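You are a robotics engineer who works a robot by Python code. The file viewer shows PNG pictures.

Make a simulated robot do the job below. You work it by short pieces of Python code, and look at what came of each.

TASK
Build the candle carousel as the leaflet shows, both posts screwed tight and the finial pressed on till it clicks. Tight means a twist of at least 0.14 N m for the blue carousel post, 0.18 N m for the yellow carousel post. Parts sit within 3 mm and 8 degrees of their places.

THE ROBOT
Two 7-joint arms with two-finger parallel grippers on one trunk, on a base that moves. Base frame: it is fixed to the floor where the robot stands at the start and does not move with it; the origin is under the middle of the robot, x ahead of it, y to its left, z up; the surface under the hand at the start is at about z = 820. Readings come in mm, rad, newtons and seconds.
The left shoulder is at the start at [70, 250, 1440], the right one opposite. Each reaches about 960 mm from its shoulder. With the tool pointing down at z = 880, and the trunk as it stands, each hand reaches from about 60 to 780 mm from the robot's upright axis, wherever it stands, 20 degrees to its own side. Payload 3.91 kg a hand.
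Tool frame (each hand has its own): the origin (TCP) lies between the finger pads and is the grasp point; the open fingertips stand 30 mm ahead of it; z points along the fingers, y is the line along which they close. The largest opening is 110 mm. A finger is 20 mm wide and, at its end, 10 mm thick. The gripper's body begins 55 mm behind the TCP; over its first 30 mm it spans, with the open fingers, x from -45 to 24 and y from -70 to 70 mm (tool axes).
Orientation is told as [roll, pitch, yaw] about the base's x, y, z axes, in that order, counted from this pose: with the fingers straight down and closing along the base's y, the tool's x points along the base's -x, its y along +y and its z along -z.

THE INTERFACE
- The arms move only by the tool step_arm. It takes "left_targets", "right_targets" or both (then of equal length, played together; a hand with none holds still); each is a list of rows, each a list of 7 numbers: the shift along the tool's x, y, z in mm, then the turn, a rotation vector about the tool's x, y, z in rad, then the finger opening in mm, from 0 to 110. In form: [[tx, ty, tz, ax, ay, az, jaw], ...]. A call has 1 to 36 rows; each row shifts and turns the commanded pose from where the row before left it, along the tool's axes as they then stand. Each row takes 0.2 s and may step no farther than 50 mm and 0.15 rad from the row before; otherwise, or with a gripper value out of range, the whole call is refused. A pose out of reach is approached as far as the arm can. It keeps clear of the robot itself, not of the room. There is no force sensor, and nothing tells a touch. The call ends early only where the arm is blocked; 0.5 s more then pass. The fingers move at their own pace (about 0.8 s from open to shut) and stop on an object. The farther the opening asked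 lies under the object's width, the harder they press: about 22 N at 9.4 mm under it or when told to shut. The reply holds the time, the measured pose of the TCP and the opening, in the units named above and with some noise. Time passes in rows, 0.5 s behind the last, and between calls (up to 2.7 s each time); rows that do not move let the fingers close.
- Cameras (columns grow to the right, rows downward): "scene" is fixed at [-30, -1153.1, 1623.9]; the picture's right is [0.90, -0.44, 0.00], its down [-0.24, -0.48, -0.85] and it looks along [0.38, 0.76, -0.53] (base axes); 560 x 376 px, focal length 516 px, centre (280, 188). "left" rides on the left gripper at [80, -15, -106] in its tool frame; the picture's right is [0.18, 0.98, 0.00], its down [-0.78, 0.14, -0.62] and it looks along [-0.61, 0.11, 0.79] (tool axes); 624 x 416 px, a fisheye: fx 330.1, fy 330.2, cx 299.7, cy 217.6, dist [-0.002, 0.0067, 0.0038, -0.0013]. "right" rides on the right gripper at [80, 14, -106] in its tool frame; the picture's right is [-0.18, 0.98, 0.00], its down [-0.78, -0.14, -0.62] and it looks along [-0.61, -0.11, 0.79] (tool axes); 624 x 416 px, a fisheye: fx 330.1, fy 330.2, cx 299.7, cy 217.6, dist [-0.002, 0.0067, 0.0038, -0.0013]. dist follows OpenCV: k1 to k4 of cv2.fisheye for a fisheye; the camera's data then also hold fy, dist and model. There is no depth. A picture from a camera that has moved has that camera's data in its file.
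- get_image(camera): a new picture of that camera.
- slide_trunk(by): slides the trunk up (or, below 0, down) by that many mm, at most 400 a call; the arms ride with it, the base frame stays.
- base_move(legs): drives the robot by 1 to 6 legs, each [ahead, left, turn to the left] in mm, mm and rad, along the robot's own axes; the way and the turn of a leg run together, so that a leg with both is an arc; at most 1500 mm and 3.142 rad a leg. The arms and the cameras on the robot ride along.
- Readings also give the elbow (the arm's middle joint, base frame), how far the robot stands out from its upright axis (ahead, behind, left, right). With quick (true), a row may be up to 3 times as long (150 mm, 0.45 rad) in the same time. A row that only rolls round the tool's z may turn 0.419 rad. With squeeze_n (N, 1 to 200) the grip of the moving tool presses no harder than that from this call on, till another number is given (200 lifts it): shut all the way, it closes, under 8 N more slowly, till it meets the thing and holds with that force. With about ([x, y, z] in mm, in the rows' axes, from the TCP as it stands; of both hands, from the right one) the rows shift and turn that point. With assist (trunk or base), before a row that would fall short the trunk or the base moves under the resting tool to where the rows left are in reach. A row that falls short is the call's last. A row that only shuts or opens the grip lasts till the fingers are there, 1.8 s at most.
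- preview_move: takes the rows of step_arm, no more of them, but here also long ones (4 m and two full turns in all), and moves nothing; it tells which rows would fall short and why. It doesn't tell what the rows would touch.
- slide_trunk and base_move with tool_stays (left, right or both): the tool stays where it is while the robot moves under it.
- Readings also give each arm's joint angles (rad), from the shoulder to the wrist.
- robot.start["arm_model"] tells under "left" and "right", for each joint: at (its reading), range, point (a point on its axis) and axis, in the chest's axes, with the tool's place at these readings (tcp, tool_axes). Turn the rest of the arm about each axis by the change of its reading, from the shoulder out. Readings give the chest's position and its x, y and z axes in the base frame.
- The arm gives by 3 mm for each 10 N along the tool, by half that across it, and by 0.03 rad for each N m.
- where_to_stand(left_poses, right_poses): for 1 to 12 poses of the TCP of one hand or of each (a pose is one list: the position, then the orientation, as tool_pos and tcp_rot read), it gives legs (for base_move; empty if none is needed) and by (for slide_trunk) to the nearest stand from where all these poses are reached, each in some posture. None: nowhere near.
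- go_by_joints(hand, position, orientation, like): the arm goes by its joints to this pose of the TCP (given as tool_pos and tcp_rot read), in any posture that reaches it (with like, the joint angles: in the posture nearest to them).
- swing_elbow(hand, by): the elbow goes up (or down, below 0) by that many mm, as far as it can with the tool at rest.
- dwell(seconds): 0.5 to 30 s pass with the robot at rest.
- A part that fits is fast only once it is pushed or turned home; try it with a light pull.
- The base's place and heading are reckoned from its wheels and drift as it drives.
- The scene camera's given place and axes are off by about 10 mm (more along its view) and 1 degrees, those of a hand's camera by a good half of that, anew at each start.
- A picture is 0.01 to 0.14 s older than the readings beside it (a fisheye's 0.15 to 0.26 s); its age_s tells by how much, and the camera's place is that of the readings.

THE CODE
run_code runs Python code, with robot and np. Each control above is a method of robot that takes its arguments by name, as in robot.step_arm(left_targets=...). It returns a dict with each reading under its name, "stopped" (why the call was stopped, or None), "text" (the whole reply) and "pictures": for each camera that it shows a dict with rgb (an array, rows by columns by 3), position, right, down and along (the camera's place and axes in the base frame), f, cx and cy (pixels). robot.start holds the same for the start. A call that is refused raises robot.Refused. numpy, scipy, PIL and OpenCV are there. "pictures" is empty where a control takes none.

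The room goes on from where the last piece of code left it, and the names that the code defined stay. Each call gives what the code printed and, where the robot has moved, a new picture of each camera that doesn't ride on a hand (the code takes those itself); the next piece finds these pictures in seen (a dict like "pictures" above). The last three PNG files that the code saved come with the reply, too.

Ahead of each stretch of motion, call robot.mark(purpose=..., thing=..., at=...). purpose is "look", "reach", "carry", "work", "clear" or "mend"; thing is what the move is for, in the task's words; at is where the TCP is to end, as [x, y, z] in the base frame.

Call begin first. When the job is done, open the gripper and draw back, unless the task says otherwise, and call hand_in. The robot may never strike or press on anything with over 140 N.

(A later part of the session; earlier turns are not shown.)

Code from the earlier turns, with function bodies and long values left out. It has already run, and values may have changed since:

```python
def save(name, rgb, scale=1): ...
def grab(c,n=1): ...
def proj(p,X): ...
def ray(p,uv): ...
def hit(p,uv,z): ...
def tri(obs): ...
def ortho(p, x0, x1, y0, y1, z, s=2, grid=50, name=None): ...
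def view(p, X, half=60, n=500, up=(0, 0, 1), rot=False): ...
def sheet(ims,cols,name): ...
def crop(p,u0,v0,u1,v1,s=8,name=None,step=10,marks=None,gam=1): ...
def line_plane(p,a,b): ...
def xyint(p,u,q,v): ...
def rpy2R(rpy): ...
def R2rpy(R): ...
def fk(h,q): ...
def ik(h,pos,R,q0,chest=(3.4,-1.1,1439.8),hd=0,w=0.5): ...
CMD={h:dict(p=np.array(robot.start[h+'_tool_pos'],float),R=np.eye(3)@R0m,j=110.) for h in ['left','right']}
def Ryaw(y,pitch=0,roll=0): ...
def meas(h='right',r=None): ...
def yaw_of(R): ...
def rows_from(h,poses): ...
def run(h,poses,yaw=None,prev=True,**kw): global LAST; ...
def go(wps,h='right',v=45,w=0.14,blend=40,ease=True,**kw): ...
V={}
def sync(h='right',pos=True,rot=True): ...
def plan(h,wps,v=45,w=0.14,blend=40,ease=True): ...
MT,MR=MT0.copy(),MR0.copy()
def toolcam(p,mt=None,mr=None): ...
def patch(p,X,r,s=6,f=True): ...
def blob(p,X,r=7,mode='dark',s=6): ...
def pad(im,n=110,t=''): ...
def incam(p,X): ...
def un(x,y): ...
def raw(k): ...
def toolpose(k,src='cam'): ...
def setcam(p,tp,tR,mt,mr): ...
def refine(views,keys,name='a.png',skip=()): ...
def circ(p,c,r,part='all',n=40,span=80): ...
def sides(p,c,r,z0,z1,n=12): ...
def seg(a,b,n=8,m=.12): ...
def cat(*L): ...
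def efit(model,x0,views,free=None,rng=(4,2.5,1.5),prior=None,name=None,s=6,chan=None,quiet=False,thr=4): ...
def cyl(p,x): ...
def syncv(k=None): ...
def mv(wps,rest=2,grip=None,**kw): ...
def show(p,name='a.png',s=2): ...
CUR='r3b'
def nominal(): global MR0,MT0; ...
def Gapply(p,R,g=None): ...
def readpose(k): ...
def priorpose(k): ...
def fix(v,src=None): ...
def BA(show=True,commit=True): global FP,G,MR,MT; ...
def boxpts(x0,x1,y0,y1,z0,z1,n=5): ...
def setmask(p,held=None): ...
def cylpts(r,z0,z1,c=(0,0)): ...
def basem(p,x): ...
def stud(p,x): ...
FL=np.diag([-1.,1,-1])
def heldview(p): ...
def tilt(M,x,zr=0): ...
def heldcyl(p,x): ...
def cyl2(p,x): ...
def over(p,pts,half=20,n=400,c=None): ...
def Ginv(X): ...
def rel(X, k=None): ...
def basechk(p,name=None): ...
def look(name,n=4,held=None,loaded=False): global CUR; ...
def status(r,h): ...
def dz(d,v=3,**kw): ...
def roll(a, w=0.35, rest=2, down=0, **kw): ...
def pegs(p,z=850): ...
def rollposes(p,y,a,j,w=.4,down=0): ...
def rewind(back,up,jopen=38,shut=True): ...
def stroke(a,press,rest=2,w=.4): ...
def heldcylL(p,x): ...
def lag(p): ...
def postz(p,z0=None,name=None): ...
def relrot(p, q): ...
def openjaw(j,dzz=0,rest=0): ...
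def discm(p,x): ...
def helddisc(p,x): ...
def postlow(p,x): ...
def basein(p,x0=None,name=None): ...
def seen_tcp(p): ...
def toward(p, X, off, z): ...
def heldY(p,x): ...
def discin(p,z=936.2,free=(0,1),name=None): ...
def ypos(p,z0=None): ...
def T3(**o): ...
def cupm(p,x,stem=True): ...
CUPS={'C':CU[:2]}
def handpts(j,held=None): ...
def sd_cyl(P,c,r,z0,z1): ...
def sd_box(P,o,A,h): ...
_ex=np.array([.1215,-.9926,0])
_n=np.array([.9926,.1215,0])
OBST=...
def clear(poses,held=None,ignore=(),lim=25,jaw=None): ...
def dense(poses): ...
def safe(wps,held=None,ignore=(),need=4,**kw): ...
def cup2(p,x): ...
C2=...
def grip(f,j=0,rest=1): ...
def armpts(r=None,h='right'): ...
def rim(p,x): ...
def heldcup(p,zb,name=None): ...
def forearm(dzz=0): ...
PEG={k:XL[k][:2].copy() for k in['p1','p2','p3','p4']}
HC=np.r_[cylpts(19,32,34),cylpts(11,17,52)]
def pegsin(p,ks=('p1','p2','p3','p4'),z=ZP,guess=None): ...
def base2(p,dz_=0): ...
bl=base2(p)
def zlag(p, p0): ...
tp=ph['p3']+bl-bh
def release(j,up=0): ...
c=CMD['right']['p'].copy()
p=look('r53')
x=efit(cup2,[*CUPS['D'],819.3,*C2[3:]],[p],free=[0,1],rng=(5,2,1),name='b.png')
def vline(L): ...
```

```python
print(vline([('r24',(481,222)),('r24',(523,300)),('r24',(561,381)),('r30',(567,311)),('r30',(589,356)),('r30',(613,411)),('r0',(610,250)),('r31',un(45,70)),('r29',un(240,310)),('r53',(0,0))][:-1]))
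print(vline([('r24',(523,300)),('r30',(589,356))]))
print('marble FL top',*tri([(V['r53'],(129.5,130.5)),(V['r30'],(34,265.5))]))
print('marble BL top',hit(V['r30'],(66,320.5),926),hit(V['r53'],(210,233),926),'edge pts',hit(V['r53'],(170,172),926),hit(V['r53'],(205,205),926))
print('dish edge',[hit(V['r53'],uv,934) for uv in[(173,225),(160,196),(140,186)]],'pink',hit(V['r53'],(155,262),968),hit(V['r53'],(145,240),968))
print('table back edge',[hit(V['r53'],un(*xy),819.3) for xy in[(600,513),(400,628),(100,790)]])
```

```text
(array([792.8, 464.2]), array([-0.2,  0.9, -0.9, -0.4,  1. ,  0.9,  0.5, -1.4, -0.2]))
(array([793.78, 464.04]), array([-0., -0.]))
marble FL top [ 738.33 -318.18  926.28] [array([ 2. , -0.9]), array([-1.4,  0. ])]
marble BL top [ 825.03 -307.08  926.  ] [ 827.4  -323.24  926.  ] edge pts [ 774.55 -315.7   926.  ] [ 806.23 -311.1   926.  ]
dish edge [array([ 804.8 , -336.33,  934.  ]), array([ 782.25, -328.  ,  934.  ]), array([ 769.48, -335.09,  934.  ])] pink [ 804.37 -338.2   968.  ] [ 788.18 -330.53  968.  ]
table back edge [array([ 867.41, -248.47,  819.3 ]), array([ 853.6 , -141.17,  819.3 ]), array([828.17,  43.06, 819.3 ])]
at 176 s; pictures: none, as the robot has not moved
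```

```python
q=toolcam(V['r53'])
for xy in[(275,336),(1032,248),(222,228),(1074,152)]:
    d=ray(q,un(*xy));print(MT+d*(-55-MT[2])/d[2],MT+d*(24-MT[0])/d[0])
OBST['backwall']=lambda P:-((P-np.array([793,464,0]))@_n)
OBST['leftwall']=lambda P:(P-np.array([793,464,0]))@_ex
OBST['box']=lambda P:np.minimum(sd_box(P,np.array([775,-315,870])+_ex*100+_n*7,np.c_[_n,_ex,[0,0,1]],np.array([44,100,56.5])),sd_box(P,np.array([781,-302,865])+_ex*100,np.c_[_n,_ex,[0,0,1]],np.array([55,100,46])))
OBST['stack']=lambda P:sd_cyl(P,(788,-357),30,900,1000);OBST['wc3']=lambda P:sd_cyl(P,(769,-154),7,819,922)
r=safe([(rel((x[0],x[1],915)),-0.55,34)],v=30,need=3)
forearm(-40)
p=look('r54');show(p)
x=efit(cup2,x,[p],free=[0,1],rng=(5,2,1))
print(clear(dense(plan('right',[(rel((x[0],x[1],874.5)),None,30)])[0]),lim=40))
```

```text
[ 20.79  55.52 -55.  ] [ 24.    53.57 -57.86]
[ 21.8  -55.38 -55.  ] [ 24.   -52.76 -56.99]
[ -9.27  73.3  -55.  ] [ 24.    53.28 -75.  ]
[ -7.81 -90.6  -55.  ] [ 24.   -52.72 -74.43]
  clearances {'backwall': 12.9, 'stack': 12.2}
t=177.8 pos [804.1, -240.4, 915.1] rpy [-0.003, -0.003, -0.552] grip 35.1 q [ 1.    1.01 -1.61  1.33 -1.77  0.99 -1.8 ] el [ 571. -441. 1316.]
  forearm clearance {'leaflet': 39, 'backwall': 42}
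  r54: TCP [ 802.72 -240.58  915.31] read-cmd [ 1.57 -0.36 -0.71] rot [-3.54 -1.62  0.73]
fit [ 802.43 -241.91  819.3    18.68   34.59   18.76   10.81    7.71] med res 0.32 n ['68/68']
{'backwall': 13.0, 'box': 3.5, 'stack': 11.5}
at 178 s; pictures: scene, a.png
```

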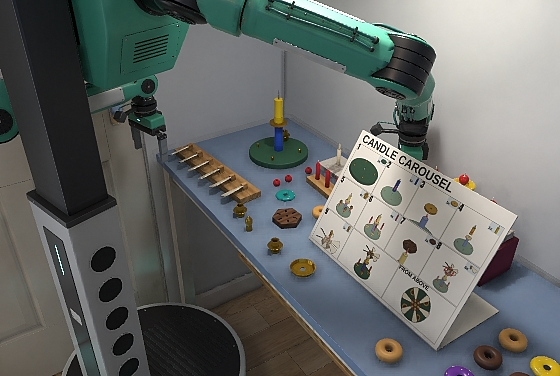

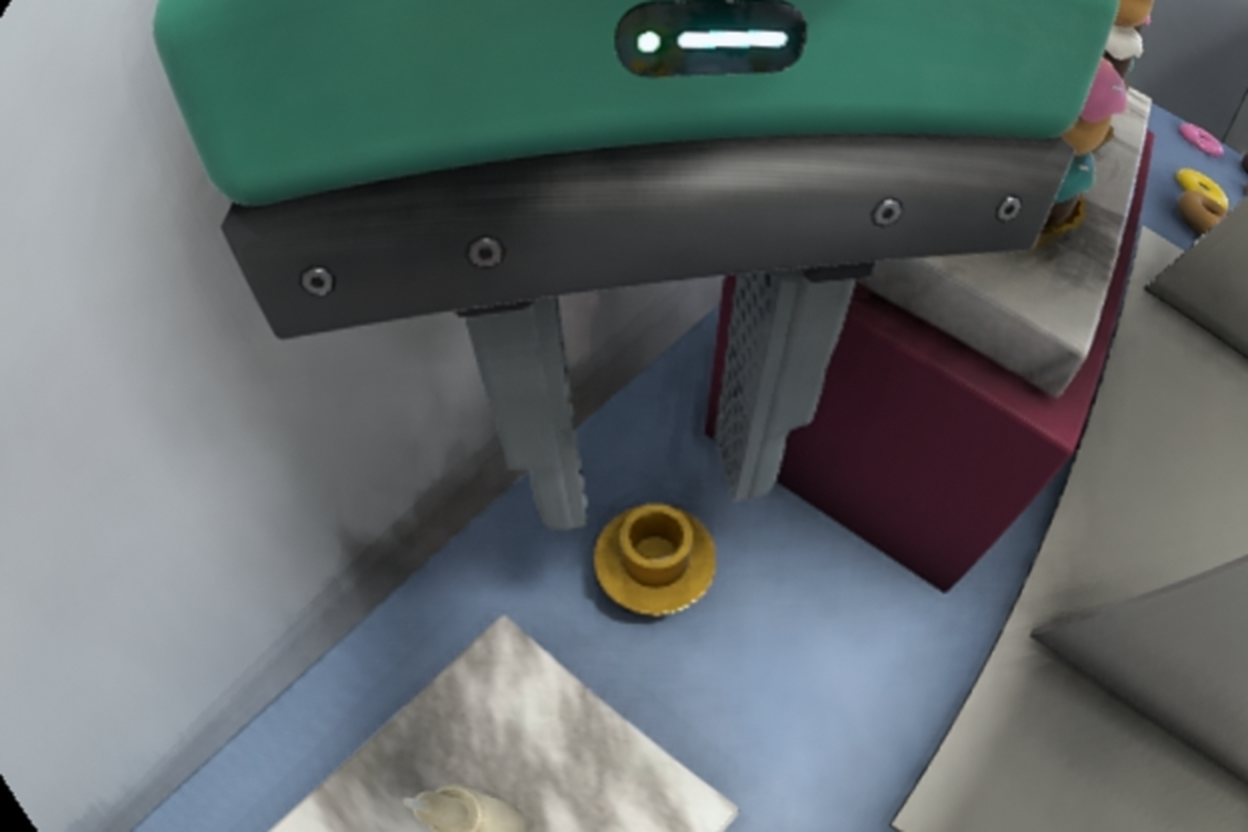

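```python
_hp0=handpts
def handpts(j,held=None):
    H=_hp0(j);m=(H[:,2]<=-55)&(np.abs(H[:,0])<=24)&(np.abs(H[:,1])>57);H[m,1]=np.sign(H[m,1])*np.where(H[m,2]>-70,max(57,j/2+17),57);return H
def pickcup(k,p,tag):
    x=efit(cup2,[*CUPS[k],819.3,*C2[3:]],[p],free=[0,1],rng=(6,3,1.5,1))
    r=safe([(rel((x[0],x[1],870.5)),None,30)],v=20,rest=0)
    r=grip(10)
    p=look(tag);zb=819.3-p['P'][2];o=heldcup(p,zb,'b.png');print('cup in hand',o)
    if not 19<r['right_grip_width']<22.5: raise RuntimeError('grip')
    return zb
CUPS['D']=x[:2]
zb=pickcup('D',p,'r55')
robot.mark(purpose='carry',thing='candle cup',at=[*PEG['p1'],891])
c=CMD['right']['p'].copy()
r=safe([(c+[-3,10,140],-0.5,None),((700,-60,1015),0.2,None),(Ginv((585,85,975)),0.8,None),(Ginv((*PEG['p1'],942)),0.84,None)],held=HC,blend=45)
forearm(-50)
p=look('r56',held=HC);show(p);print(heldcup(p,zb,'b.png'))
```

```text
fit [ 802.43 -241.91  819.3    18.68   34.59   18.76   10.81    7.71] med res 0.32 n ['68/68']
  clearances {'backwall': 22.3, 'box': 10.0, 'stack': 24.3}
t=179.1 pos [800.0, -240.8, 871.5] rpy [-0.007, 0.0, -0.55] grip 30.7 q [ 0.93  0.95 -1.62  1.23 -1.76  0.92 -1.84] el [ 571. -422. 1292.]
t=180.2 pos [801.6, -241.6, 871.8] rpy [-0.005, 0.003, -0.551] grip 19.1 q [ 0.93  0.95 -1.61  1.22 -1.76  0.93 -1.85] el [ 571. -424. 1292.]
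  r55: TCP [ 801.26 -241.71  871.29] read-cmd [-0.66  0.16  0.87] rot [-1.58  4.97  0.26]
cup in hand [  1.53   0.1  -51.99]
  clearances {'post': 10.4, 'pin': 21.3, 'backwall': 22.9, 'box': 12.4, 'stack': 24.8}
t=184.4 pos [581.9, 114.3, 940.3] rpy [-0.004, 0.004, 0.84] grip 19.1 q [ 1.09  0.44 -1.78  1.66 -2.07  1.23 -2.23] el [ 626. -225. 1266.]
  forearm clearance {'post': 55, 'pin': 44}
  r56: TCP [580.34 115.99 941.01] read-cmd [ 1.61 -1.44 -1.98] rot [-4.38  0.86  0.92]
[  1.41   0.21 -51.99]
at 184 s; pictures: scene, a.png, b.png
```

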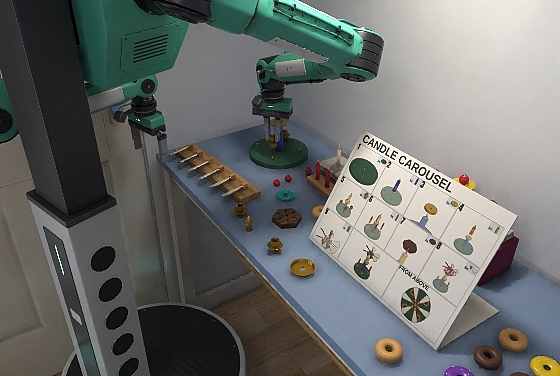

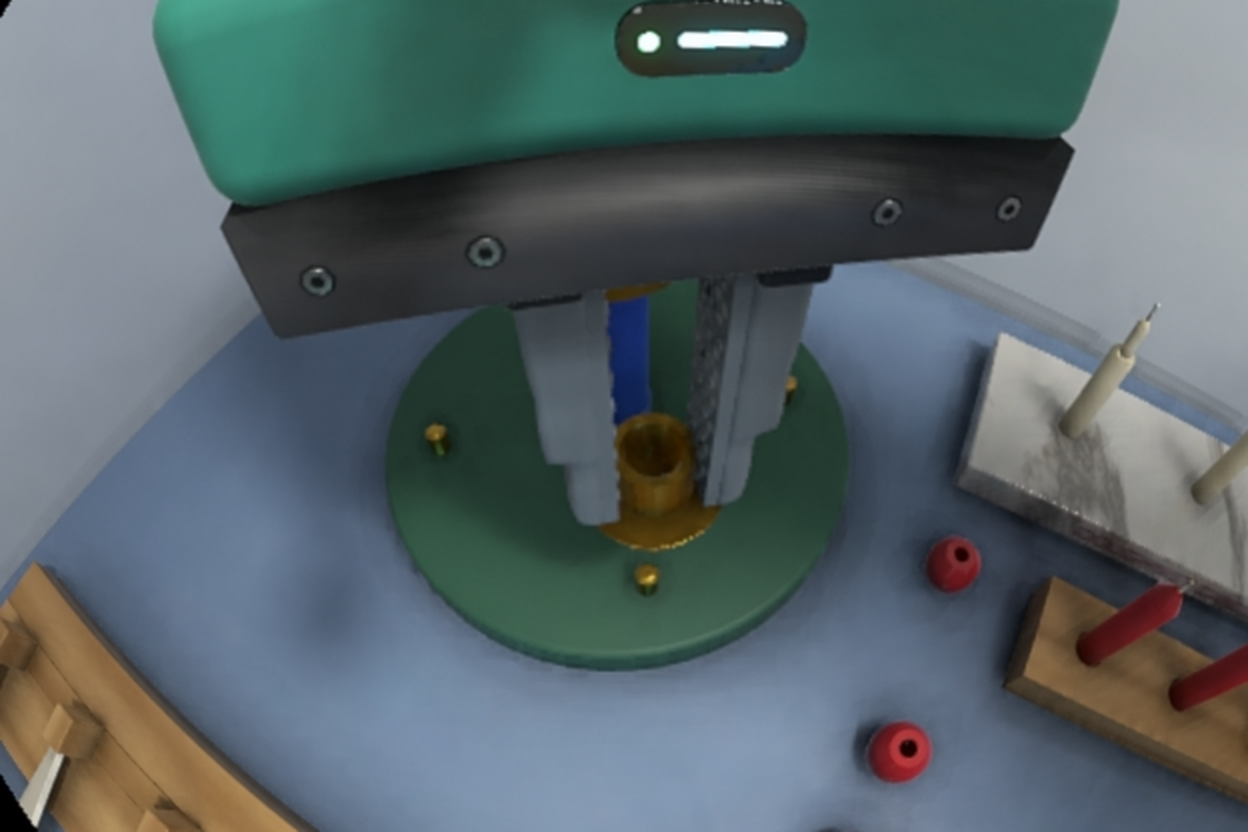

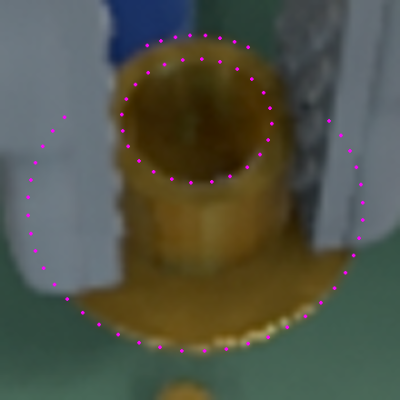

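```python
def placecup(k,zb,tag):
    p=V[CUR];OFF=heldcup(p,zb)-[.15,0,0]
    ph=pegsin(p,(k,));bh=base2(p);print('peg',ph,'base',bh,'held',OFF)
    safe([(toward(p,ph[k],OFF,854.3-zb),None,None)],held=HC,v=18)
    p=look(tag+'a',held=HC);tp=ph[k]+base2(p)-bh;print('  error',tp-(p['P']+p['Rt']@FL@OFF)[:2])
    mv([(toward(p,tp,OFF,853.3-zb),None,None),(toward(p,tp,OFF,846.3-zb),None,None)],v=2.5,ease=False,blend=.5,rest=1)
    q=look(tag+'b',held=HC,loaded=True);d=zlag(q,p);o=heldcup(q,zb);print('  held',o)
    if d[2]>1.6 or abs(o[0]-OFF[0]-.15)>1.0: show(q);raise RuntimeError('cup caught')
    robot.mark(purpose='work',thing='candle cup',at=[*PEG[k],891])
    dz(-10,v=3,rest=1)
    q=look(tag+'c',held=HC,loaded=True);d=zlag(q,p);o=heldcup(q,zb,'b.png');print('  held',o,'cup bottom',q['P'][2]+zb);show(q)
    CUPON[k]=tp-base2(p)
CUPON={'p3':tp-bl}
placecup('p1',zb,'r57')
```

```text
peg {'p1': array([579.52, 116.8 ])} base [626.23 168.73] held [  1.26   0.21 -51.99]
  clearances {'post': 10.4, 'pin': 21.4}
t=185.7 pos [578.7, 117.4, 905.7] rpy [-0.004, 0.004, 0.84] grip 19.1 q [ 1.04  0.41 -1.8   1.59 -2.1   1.18 -2.24] el [ 617. -217. 1247.]
  r57a: TCP [577.99 117.04 906.24] read-cmd [-0.18  0.77 -2.1 ] rot [-4.38 -0.13  1.84]
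  error [ 0.15 -1.13]
t=186.9 pos [579.2, 115.7, 899.0] rpy [-0.004, 0.004, 0.84] grip 19.1 q [ 1.04  0.41 -1.8   1.58 -2.1   1.17 -2.24] el [ 617. -217. 1248.]
  r57b: TCP [578.73 115.62 899.  ] read-cmd [ 0.5   0.1  -0.35] rot [-4.22 -0.17  1.38]
  moved minus commanded [-0.19  0.06  1.71] TCP over base 62.0
  held [  1.49   0.05 -51.99]
Traceback (most recent call last):
  File "code80", line 15, in <module>
    placecup('p1',zb,'r57')
    ~~~~~~~~^^^^^^^^^^^^^^^
  File "code80", line 9, in placecup
    if d[2]>1.6 or abs(o[0]-OFF[0]-.15)>1.0: show(q);raise RuntimeError('cup caught')
                                                     ^^^^^^^^^^^^^^^^^^^^^^^^^^^^^^^^
RuntimeError: cup caught
at 187 s; pictures: scene, a.png
```

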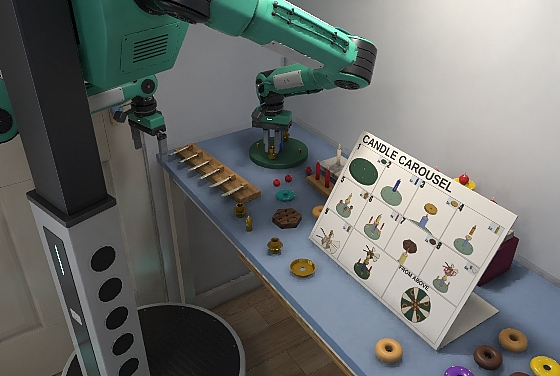

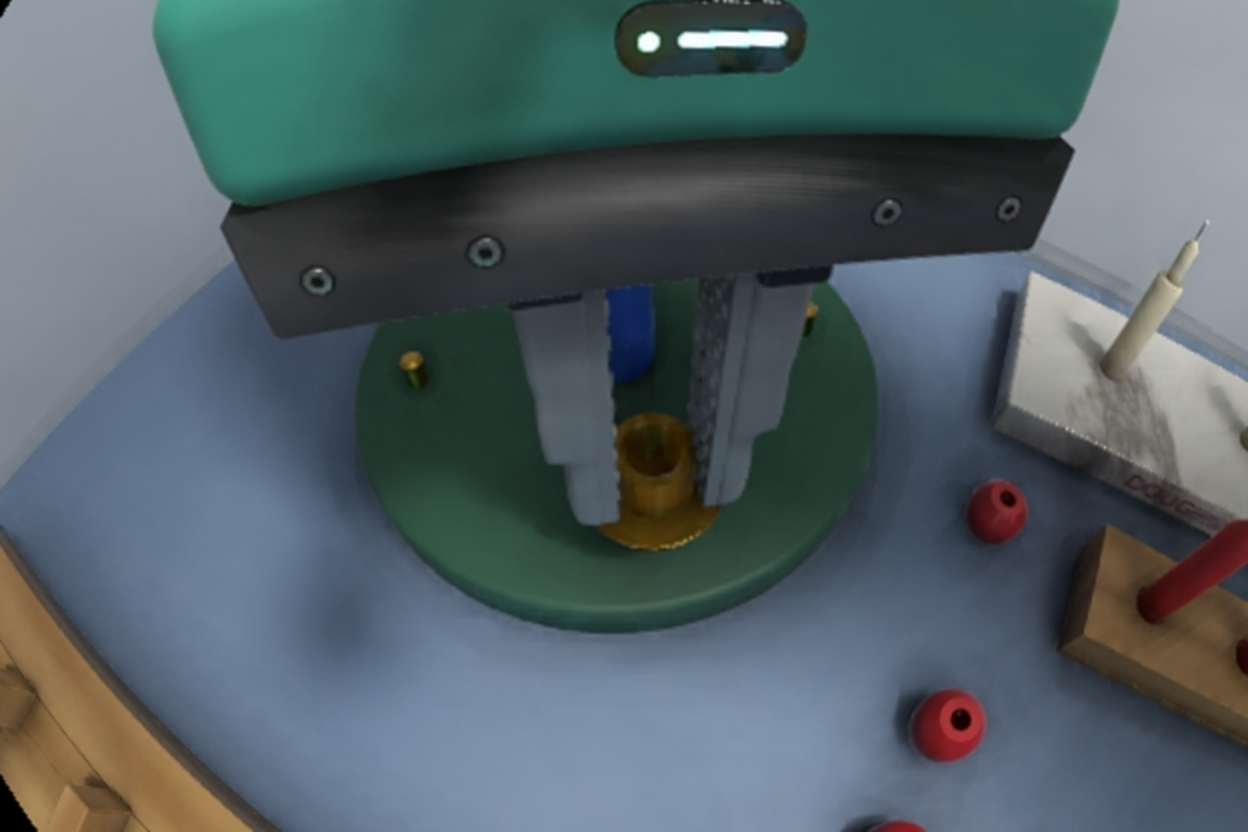

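```python
def seatcup(k,zb,tag):
    robot.mark(purpose='work',thing='candle cup',at=[*PEG[k],891])
    p=V[CUR];dz(-(p['P'][2]+zb-839.6)-3.2,v=3,rest=1)
    q=look(tag+'c',held=HC,loaded=True);d=zlag(q,p);o=heldcup(q,zb,'b.png');print('  held',o,'cup bottom',q['P'][2]+zb);show(q)
def placecup(k,zb,tag):
    p=V[CUR];OFF=heldcup(p,zb)-[.15,0,0]
    ph=pegsin(p,(k,));bh=base2(p);print('peg',ph,'base',bh,'held',OFF)
    safe([(toward(p,ph[k],OFF,854.8-zb),None,None)],held=HC,v=18)
    p=look(tag+'a',held=HC);tp=ph[k]+base2(p)-bh;print('  error',tp-(p['P']+p['Rt']@FL@OFF)[:2])
    mv([(toward(p,tp,OFF,853.3-zb),None,None),(toward(p,tp,OFF,845.3-zb),None,None)],v=2.5,ease=False,blend=.5,rest=1)
    q=look(tag+'b',held=HC,loaded=True);d=zlag(q,p);o=heldcup(q,zb);print('  held',o)
    if q['P'][2]+zb>848.3 or abs(o[0]-OFF[0]-.15)>1.0: show(q);raise RuntimeError('cup caught')
    seatcup(k,zb,tag);CUPON[k]=ph[k]-bh
CUPON['p1']=np.array([579.52,116.8])-[626.23,168.73]
seatcup('p1',zb,'r57')
```

```text
t=187.9 pos [577.8, 116.3, 892.0] rpy [-0.002, 0.004, 0.84] grip 19.1 q [ 1.03  0.41 -1.8   1.56 -2.11  1.16 -2.25] el [ 614. -218. 1242.]
  r57c: TCP [577.72 115.47 891.7 ] read-cmd [-0.49 -0.04  2.96] rot [-3.    1.66  1.22]
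  moved minus commanded [-0.33 -0.41  2.16] TCP over base 53.56
  held [  1.48  -0.12 -51.99] cup bottom 839.710229369311
at 188 s; pictures: scene, b.png, a.png
```

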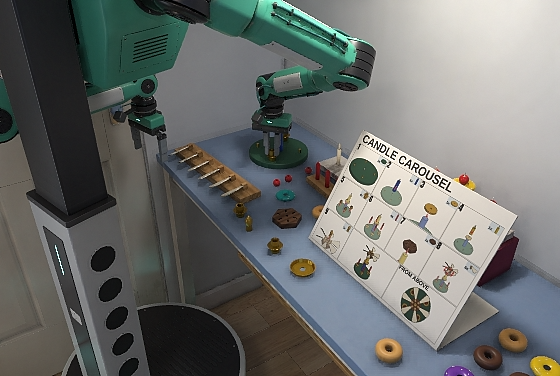

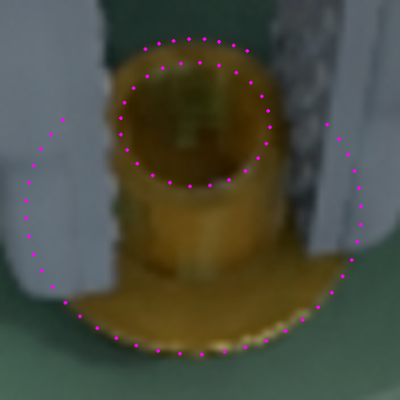

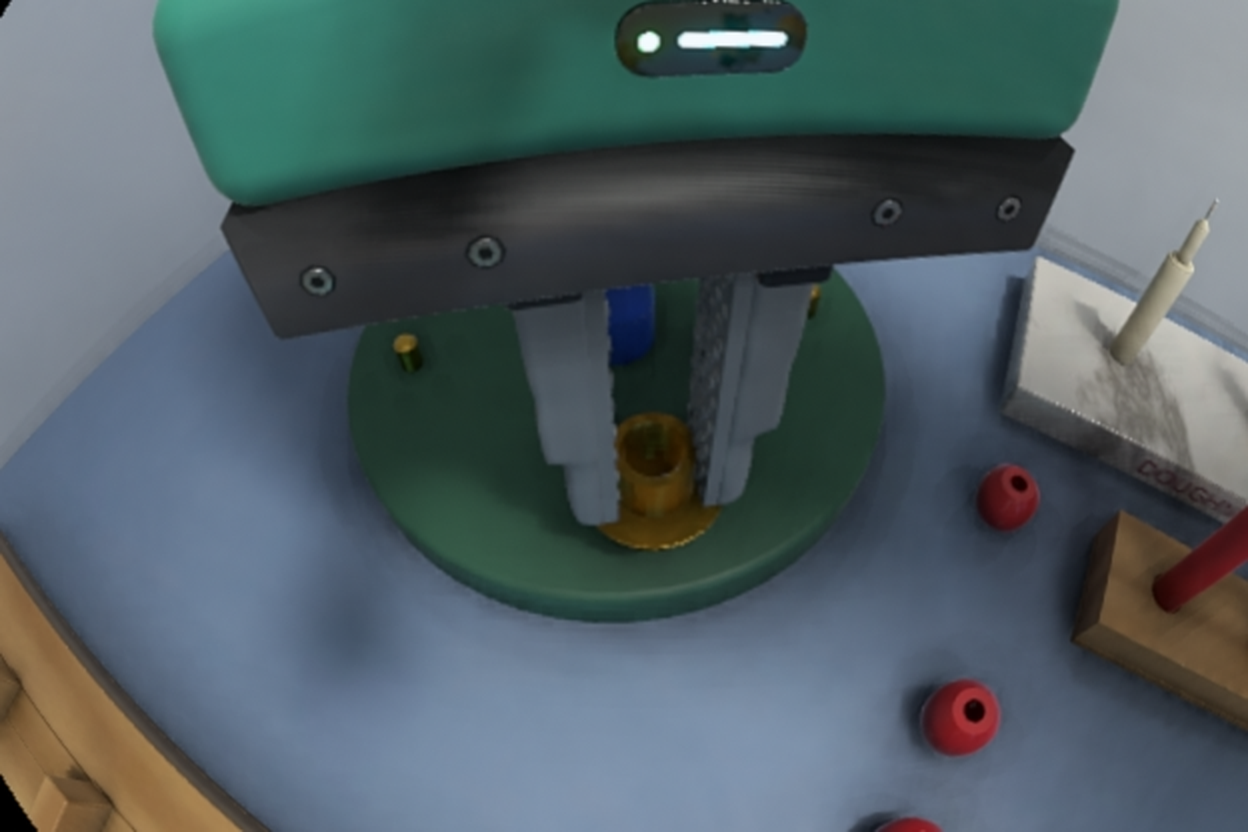

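```python
robot.mark(purpose='clear',thing='candle cup',at=[*PEG['p1'],940])
release(32,up=2.5)
robot.mark(purpose='reach',thing='candle cup',at=[*CUPS['B'],871])
c=CMD['right']['p'].copy()
r=safe([(c+[-2,-2,60],0.82,34),(Ginv((430,-215,945)),0.2,36),(Ginv((*CUPS['B'],912)),0.1,36)],blend=35)
p=look('r58');show(p,'c.png')
zb=pickcup('B',p,'r59')
robot.mark(purpose='carry',thing='candle cup',at=[*PEG['p2'],891])
c=CMD['right']['p'].copy()
r=safe([(c+[5,10,85],0.05,None),((490,140,955),-0.6,None),(Ginv((555,230,950)),-0.75,None),(Ginv((*PEG['p2'],942)),-0.75,None)],held=HC,blend=45)
forearm(-50)
p=look('r60',held=HC);show(p);print(heldcup(p,zb,'b.png'))
```

```text
t=188.8 pos [578.3, 112.9, 890.9] rpy [-0.005, 0.004, 0.84] grip 32.4 q [ 1.03  0.41 -1.81  1.56 -2.11  1.16 -2.25] el [ 615. -218. 1241.]
  clearances {'post': 12.3, 'pin': 23.3, 'disc': 16.6}
t=191.9 pos [404.9, -263.9, 912.0] rpy [-0.006, 0.003, 0.102] grip 35.3 q [ 0.64  1.31 -1.93  2.25 -2.78  0.94 -1.4 ] el [ 474. -539. 1338.]
  r58: TCP [ 405.06 -263.08  911.81] read-cmd [-1.39 -0.49 -0.37] rot [-4.39  1.22  4.75]
fit [ 406.61 -263.55  819.3    18.68   34.59   18.76   10.81    7.71] med res 0.2 n ['63/68']
  clearances {}
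t=193.2 pos [407.7, -263.7, 870.9] rpy [-0.004, 0.004, 0.104] grip 30.2 q [ 0.62  1.24 -1.96  2.14 -2.81  0.88 -1.36] el [ 487. -525. 1314.]
t=194.4 pos [407.5, -263.8, 870.8] rpy [-0.004, 0.003, 0.102] grip 18.8 q [ 0.62  1.24 -1.96  2.14 -2.81  0.88 -1.36] el [ 486. -522. 1315.]
  r59: TCP [ 407.1  -263.84  870.78] read-cmd [-0.33 -0.97  0.2 ] rot [-2.98  2.49  4.19]
cup in hand [  0.11   0.01 -51.48]
Traceback (most recent call last):
  File "code82", line 8, in <module>
    zb=pickcup('B',p,'r59')
  File "code79", line 10, in pickcup
    if not 19<r['right_grip_width']<22.5: raise RuntimeError('grip')
                                          ^^^^^^^^^^^^^^^^^^^^^^^^^^
RuntimeError: grip
at 194 s; pictures: scene, c.png, b.png
```

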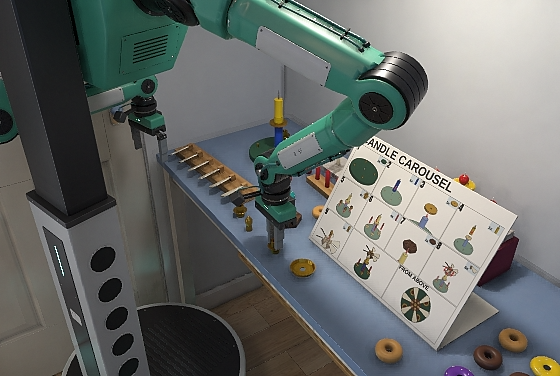

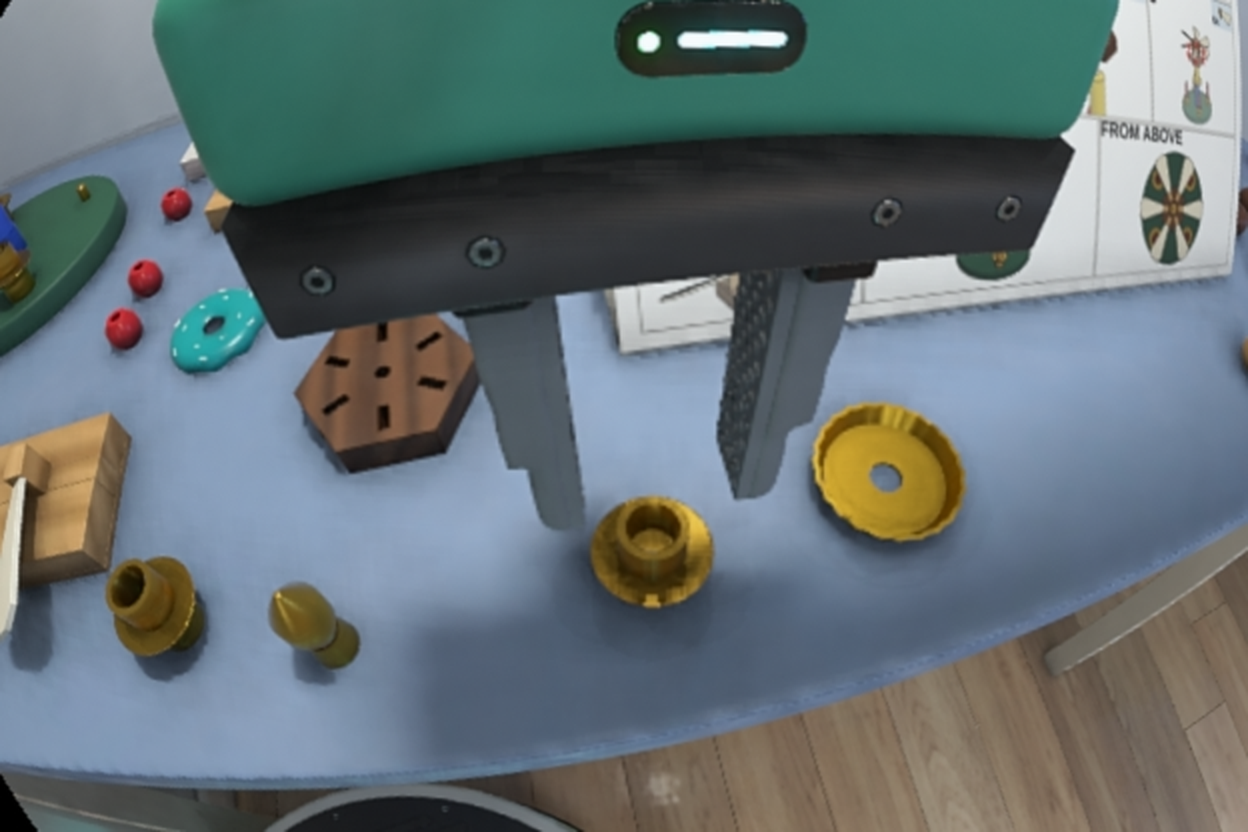

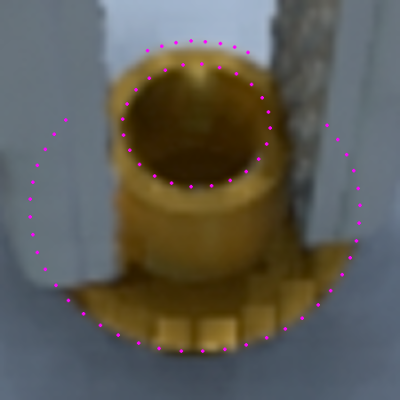

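```python
def pickcup(k,p,tag):
    x=efit(cup2,[*CUPS[k],819.3,*C2[3:]],[p],free=[0,1],rng=(6,3,1.5,1))
    r=safe([(rel((x[0],x[1],870.5)),None,30)],v=20,rest=0)
    r=grip(9)
    p=look(tag);zb=819.3-p['P'][2];o=heldcup(p,zb,'b.png');print('cup in hand',o)
    if not 18<r['right_grip_width']<22.5: raise RuntimeError('grip')
    return zb
zb=819.3-V['r59']['P'][2]
robot.mark(purpose='carry',thing='candle cup',at=[*PEG['p2'],891])
c=CMD['right']['p'].copy()
r=safe([(c+[5,10,85],0.05,None),((480,130,955),-0.6,None),(Ginv((555,225,950)),-0.75,None),(Ginv((*PEG['p2'],942)),-0.75,None)],held=HC,blend=45)
forearm(-50)
p=look('r60',held=HC);show(p,'c.png')
placecup('p2',zb,'r61')
```

```text
clearances {'post': 10.7, 'pin': 21.7}
t=198.1 pos [572.7, 216.7, 941.1] rpy [0.0, -0.001, -0.746] grip 19.1 q [ 0.89  0.21 -1.46  1.42 -2.23  1.44 -0.77] el [ 574. -152. 1192.]
  forearm clearance {'post': 52, 'pin': 35}
  r60: TCP [573.4  216.07 941.42] read-cmd [-2.18  1.88 -1.17] rot [ 0.88 -1.88  5.25]
peg {'p2': array([574.61, 215.65])} base [626.44 169.19] held [ -0.06   0.01 -51.48]
  clearances {'post': 9.5, 'pin': 20.5, 'disc': 24.9}
t=199.4 pos [574.3, 216.5, 907.6] rpy [0.0, -0.001, -0.746] grip 19.1 q [ 0.86  0.19 -1.48  1.34 -2.25  1.37 -0.8 ] el [ 565. -147. 1182.]
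  r61a: TCP [574.96 215.2  907.13] read-cmd [-1.44  1.1   0.52] rot [ 0.69 -1.74  5.33]
  error [-0.17 -0.37]
t=200.8 pos [573.9, 214.1, 896.7] rpy [0.005, 0.001, -0.746] grip 19.1 q [ 0.85  0.19 -1.49  1.33 -2.26  1.35 -0.81] el [ 563. -146. 1177.]
  r61b: TCP [573.42 215.16 895.91] read-cmd [-2.08  0.9  -0.62] rot [ 5.32 -3.91  6.11]
  moved minus commanded [-0.32 -0.89  0.14] TCP over base 59.11
  held [  0.12   0.04 -51.48]
t=201.7 pos [574.3, 214.8, 890.3] rpy [0.001, 0.0, -0.747] grip 19.4 q [ 0.85  0.18 -1.49  1.3  -2.25  1.34 -0.81] el [ 559. -141. 1177.]
  r61c: TCP [574.29 215.09 890.45] read-cmd [-1.2   0.85  1.95] rot [ 3.07 -1.18  4.17]
  moved minus commanded [0.34 0.38 1.57] TCP over base 52.66
  held [  0.21   0.08 -51.48] cup bottom 838.9677261467307
at 202 s; pictures: scene, c.png, b.png, a.png
```

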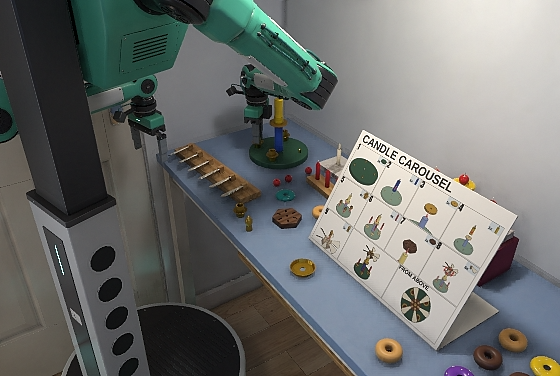

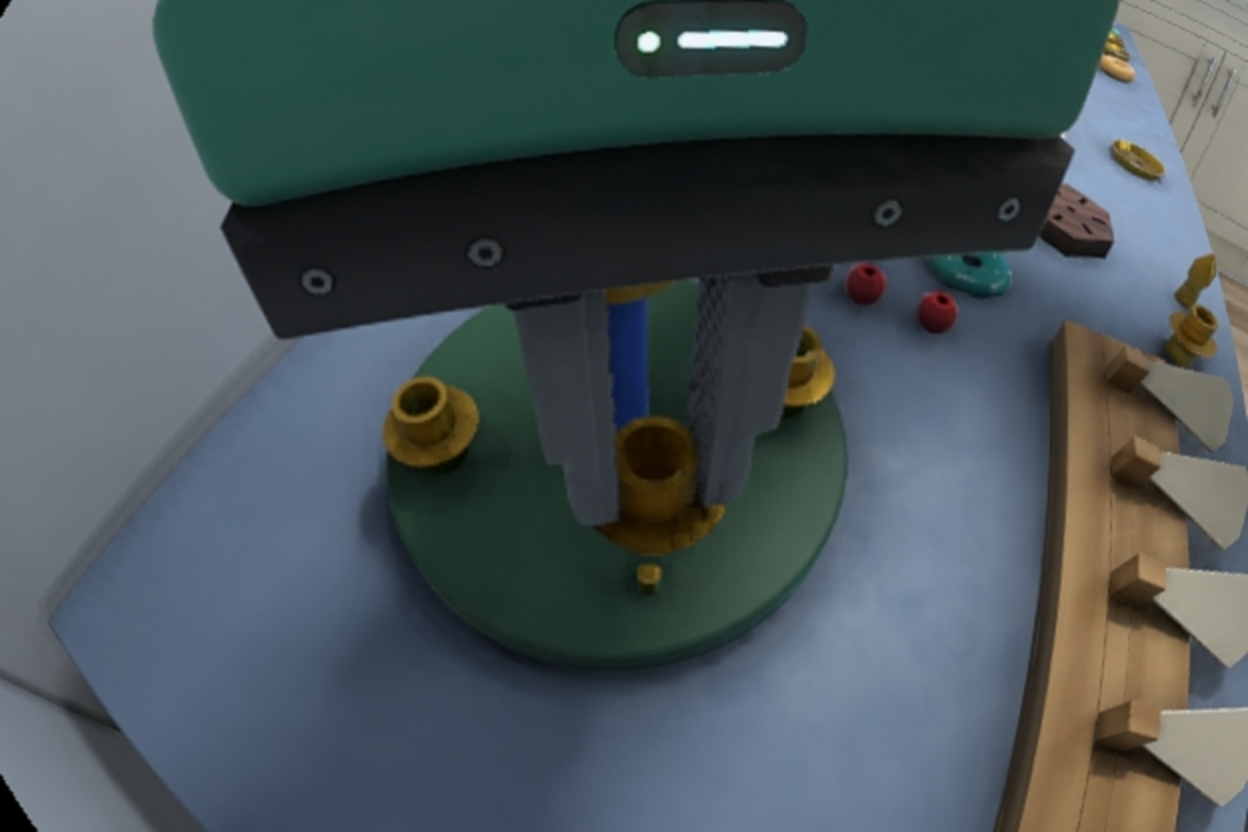

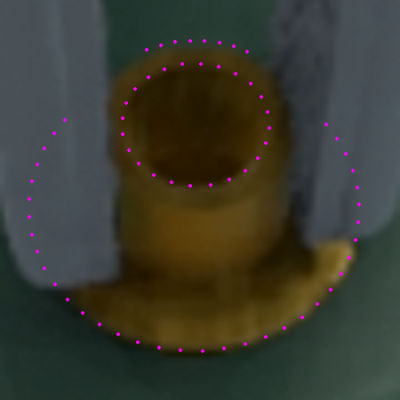

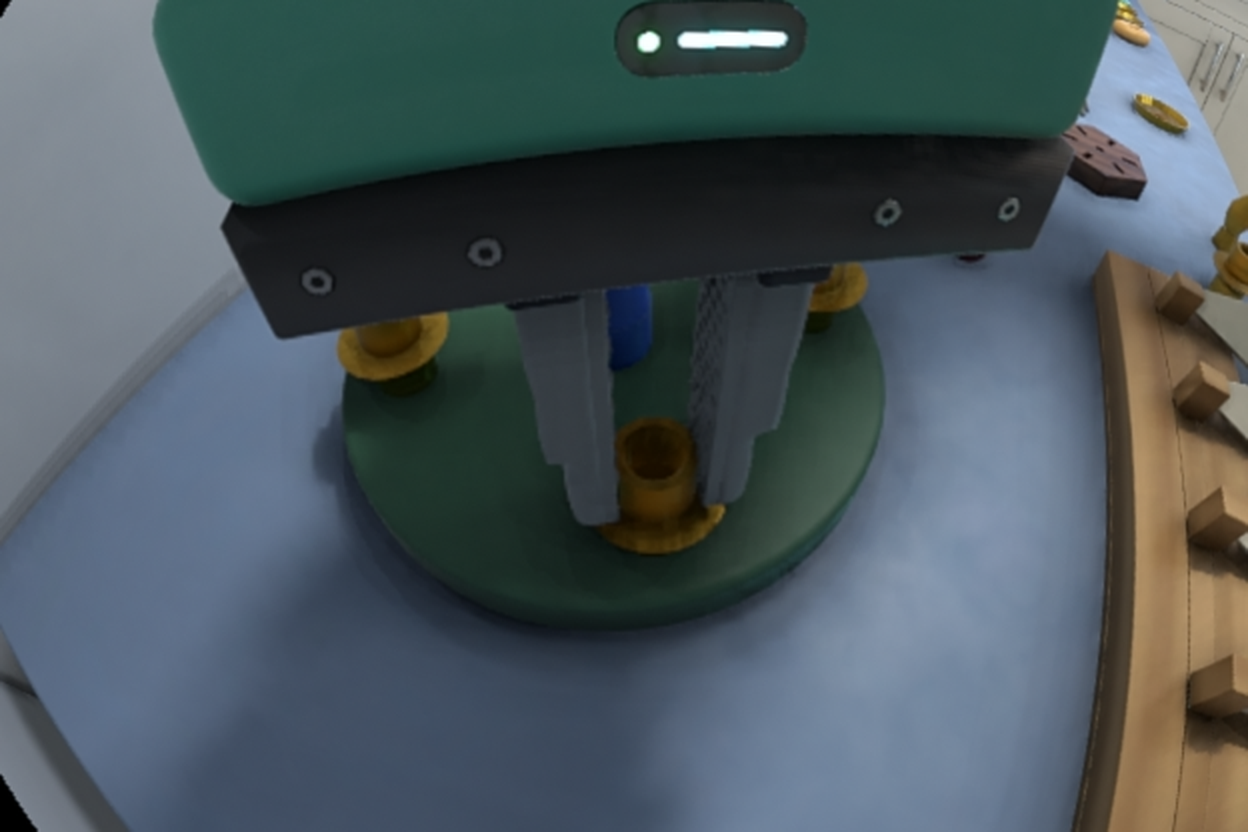

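```python
OBST['finial']=lambda P:sd_cyl(P,(384,-155),11,819,868)
for k in['p1','p2','p3']: OBST['cup'+k]=lambda P,k=k:sd_cyl(P,PEG[k],19,839,875)
robot.mark(purpose='clear',thing='candle cup',at=[*PEG['p2'],940])
release(32,up=2.5)
robot.mark(purpose='reach',thing='candle cup',at=[*CUPS['A'],871])
c=CMD['right']['p'].copy()
r=safe([(c+[-2,2,55],-0.76,34),((490,160,945),-1.0,36),(Ginv((400,-60,945)),-1.7,36),(Ginv((*CUPS['A'],912)),-1.8,36)],blend=30,ignore=['cupp2'])
p=look('r62');show(p,'c.png')
zb=pickcup('A',p,'r63')
robot.mark(purpose='carry',thing='candle cup',at=[*PEG['p4'],891])
c=CMD['right']['p'].copy()
r=safe([(c+[10,5,95],-1.95,None),((560,-10,985),-3.1,None),(Ginv((690,85,975)),-3.84,None),(Ginv((*PEG['p4'],942)),-3.86,None)],held=HC,blend=45)
forearm(-50)
p=look('r64',held=HC);show(p,'a.png')
```

```text
t=202.6 pos [573.6, 213.6, 890.9] rpy [-0.002, -0.001, -0.748] grip 32.2 q [ 0.85  0.18 -1.49  1.31 -2.25  1.34 -0.81] el [ 557. -145. 1180.]
  clearances {'post': 9.7, 'pin': 20.7, 'disc': 16.4}
t=205.5 pos [387.4, -90.0, 913.4] rpy [-0.006, 0.0, -1.801] grip 36.2 q [ 0.32  0.86 -1.42  2.22 -2.71  1.42  0.46] el [ 462. -447. 1177.]
  r62: TCP [387.04 -89.27 912.66] read-cmd [-0.27 -1.77  1.32] rot [2.74 4.17 0.6 ]
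fit [386.72 -88.75 819.3   18.68  34.59  18.76  10.81   7.71] med res 0.25 n ['68/68']
  clearances {'rack': 22.9}
t=206.9 pos [387.8, -88.4, 870.9] rpy [-0.003, -0.003, -1.799] grip 30.6 q [ 0.29  0.82 -1.44  2.11 -2.74  1.34  0.43] el [ 451. -439. 1166.]
t=208.1 pos [388.1, -88.7, 870.8] rpy [-0.003, -0.003, -1.799] grip 19.6 q [ 0.29  0.83 -1.44  2.11 -2.74  1.34  0.43] el [ 451. -439. 1166.]
  r63: TCP [387.3  -88.62 870.42] read-cmd [ 0.98 -1.38  1.16] rot [-1.82  2.09  2.13]
cup in hand [ -0.11   0.11 -51.12]
  clearances {'post': 11.2, 'pin': 22.2, 'rack': 22.7}
t=212.2 pos [676.0, 122.0, 941.0] rpy [0.002, 0.002, 2.423] grip 19.6 q [ 0.63  0.3  -0.93  1.41 -2.48  1.61  1.91] el [ 523. -216. 1135.]
  forearm clearance {'post': 50, 'pin': 37}
  r64: TCP [676.91 122.02 941.36] read-cmd [-3.73  0.17 -1.27] rot [-2.42 -1.57  2.78]
at 212 s; pictures: scene, c.png, b.png, a.png
```

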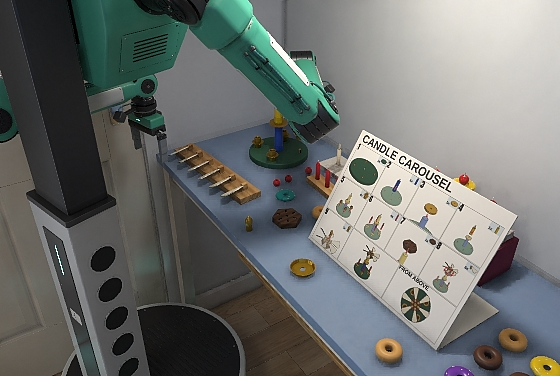

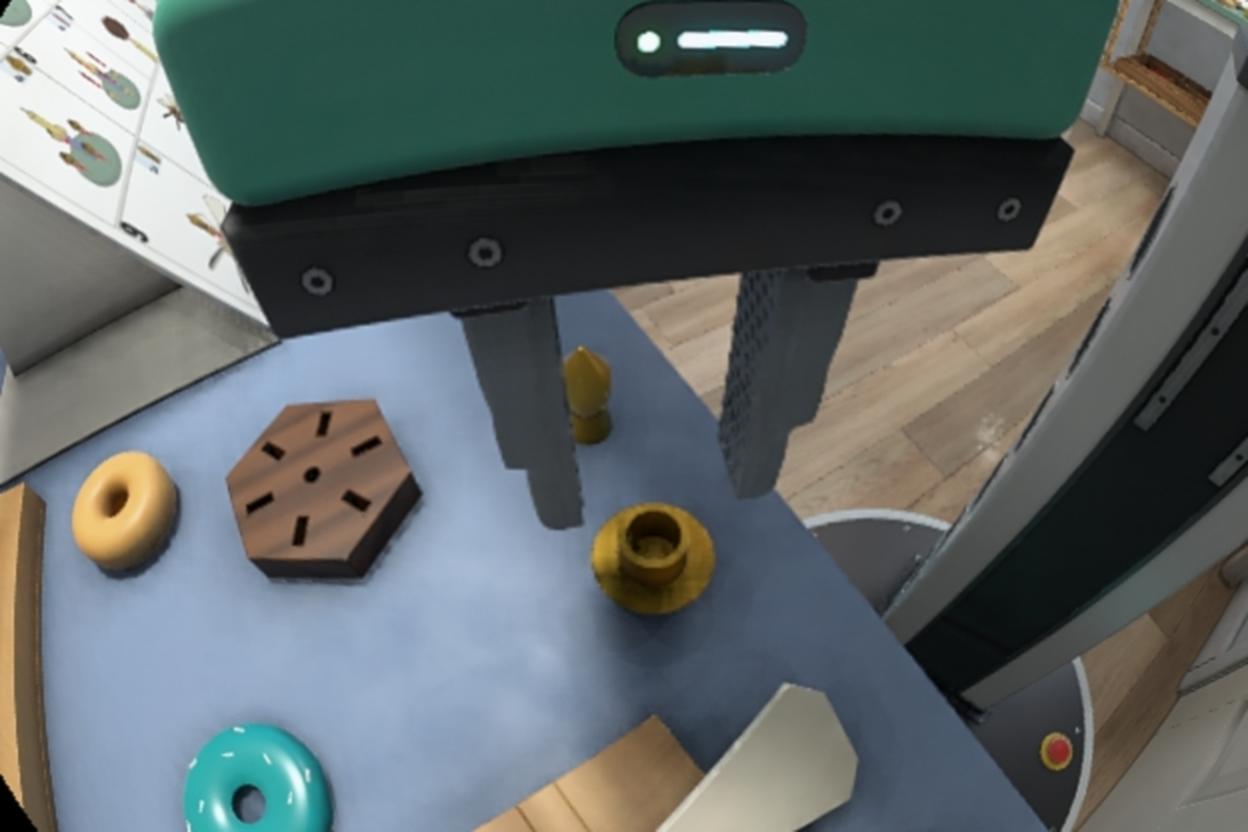

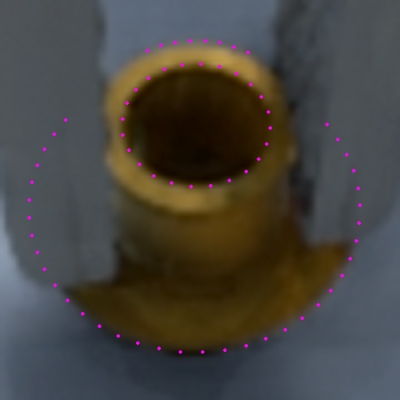

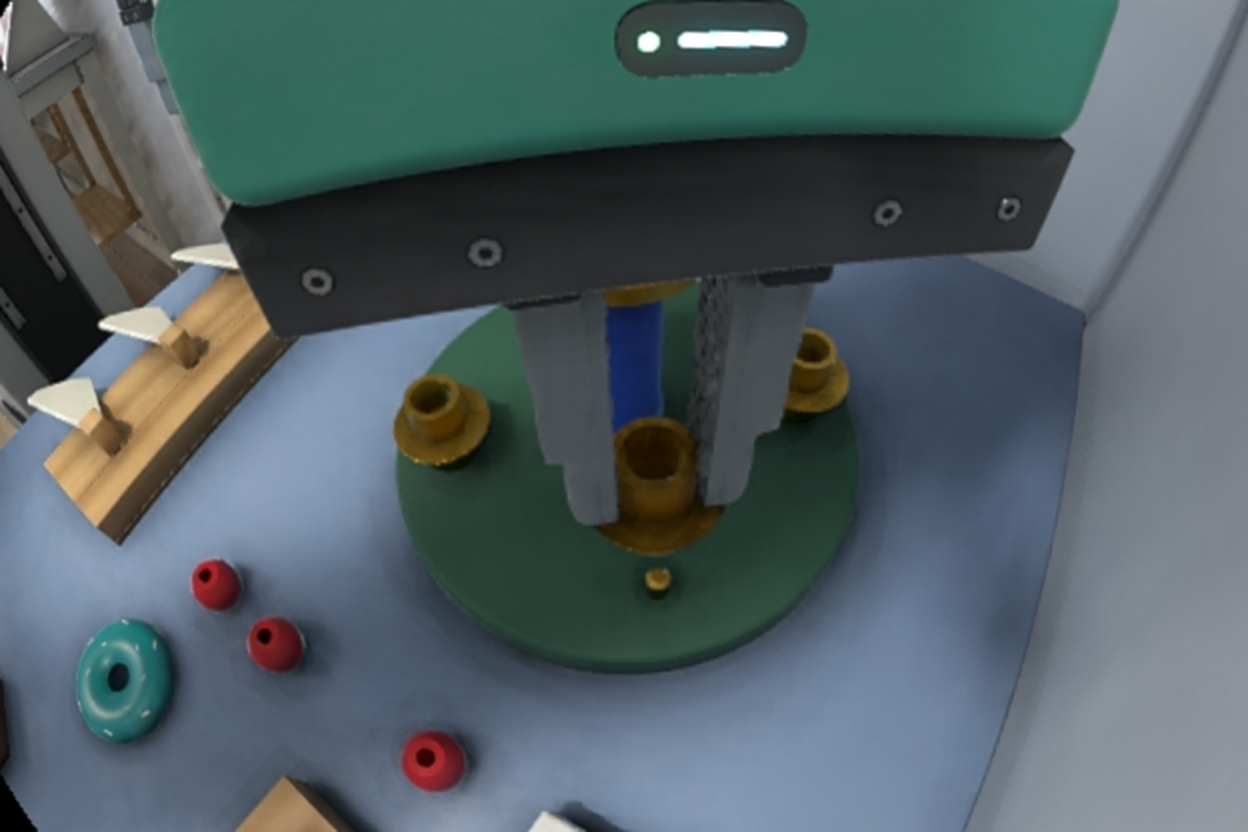

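```python
placecup('p4',zb,'r65')
RED=(1,-.6,-.4)
def candm(p,x):
    return sides(p,np.array([x[0],x[1],0]),x[2],848,882,12)
CAND={}
for i,g,vs in[(1,(650.3,-38.5),['r1','r6','r24','r29','r56']),(2,(654.4,-87.3),['r6','r24','r29','r30']),(3,(657.8,-136.7),['r1','r6','r0']),(4,(661.1,-186),['r1','r30','r31'])]:
    CAND[i]=efit(candm,[*g,6],[V[k] for k in vs],chan=RED,rng=(3,2,1.2))
sheet([view(V['r56'],(650,-38,868),40,400),view(V['r29'],(650,-38,868),40,400),view(V['r30'],(654,-87,868),40,400),view(V['r30'],(661,-186,868),40,400),view(V['r31'],(661,-186,858),40,400),view(V['r6'],(650,-38,868),40,400),view(V['r62'],(620,-240,1000),110,400),view(V['r3b'],(620,-240,1000),110,400)],4,'c.png')
```

```text
peg {'p4': array([679.07, 122.07])} base [627.18 168.97] held [ -0.2    0.18 -51.12]
  clearances {'post': 11.3, 'pin': 22.2, 'disc': 24.5}
t=213.5 pos [678.6, 123.3, 904.4] rpy [0.002, 0.002, 2.423] grip 19.6 q [ 0.61  0.28 -0.95  1.32 -2.5   1.53  1.87] el [ 519. -210. 1130.]
  r65a: TCP [679.58 122.69 906.01] read-cmd [-2.55  0.64 -1.09] rot [-2.   -2.39  2.44]
  error [-0.41 -0.67]
t=214.7 pos [678.2, 121.9, 897.6] rpy [0.004, 0.002, 2.423] grip 19.5 q [ 0.61  0.28 -0.95  1.3  -2.5   1.51  1.87] el [ 517. -208. 1127.]
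  r65b: TCP [678.1  121.69 896.76] read-cmd [-2.33 -0.   -0.2 ] rot [-3.24 -1.12  2.99]
  moved minus commanded [ 0.59 -0.31  1.77] TCP over base 59.08
  held [ -0.09   0.27 -51.12]
t=216.2 pos [679.7, 122.1, 889.0] rpy [0.002, 0.0, 2.425] grip 19.3 q [ 0.61  0.27 -0.95  1.28 -2.5   1.49  1.86] el [ 516. -207. 1130.]
  r65c: TCP [678.4  122.42 889.5 ] read-cmd [-2.03  0.75  1.78] rot [-0.71 -0.78  3.67]
  moved minus commanded [0.27 0.07 2.3 ] TCP over base 52.13
  held [  1.05  -0.15 -51.12] cup bottom 838.3805733785549
fit [651.64 -38.15   6.24] med res 0.17 n ['19/24', '24/24', '12/24', '21/24', '24/24']
fit [654.45 -87.26   6.06] med res 0.4 n ['24/24', '22/24', '21/24', '23/24']
fit [ 658.91 -137.67    6.2 ] med res 0.17 n ['24/24', '24/24', '0/24']
fit [ 661.3  -186.71    6.04] med res 0.49 n ['22/24', '23/24', '15/24']
at 216 s; pictures: scene, b.png, a.png, c.png
```

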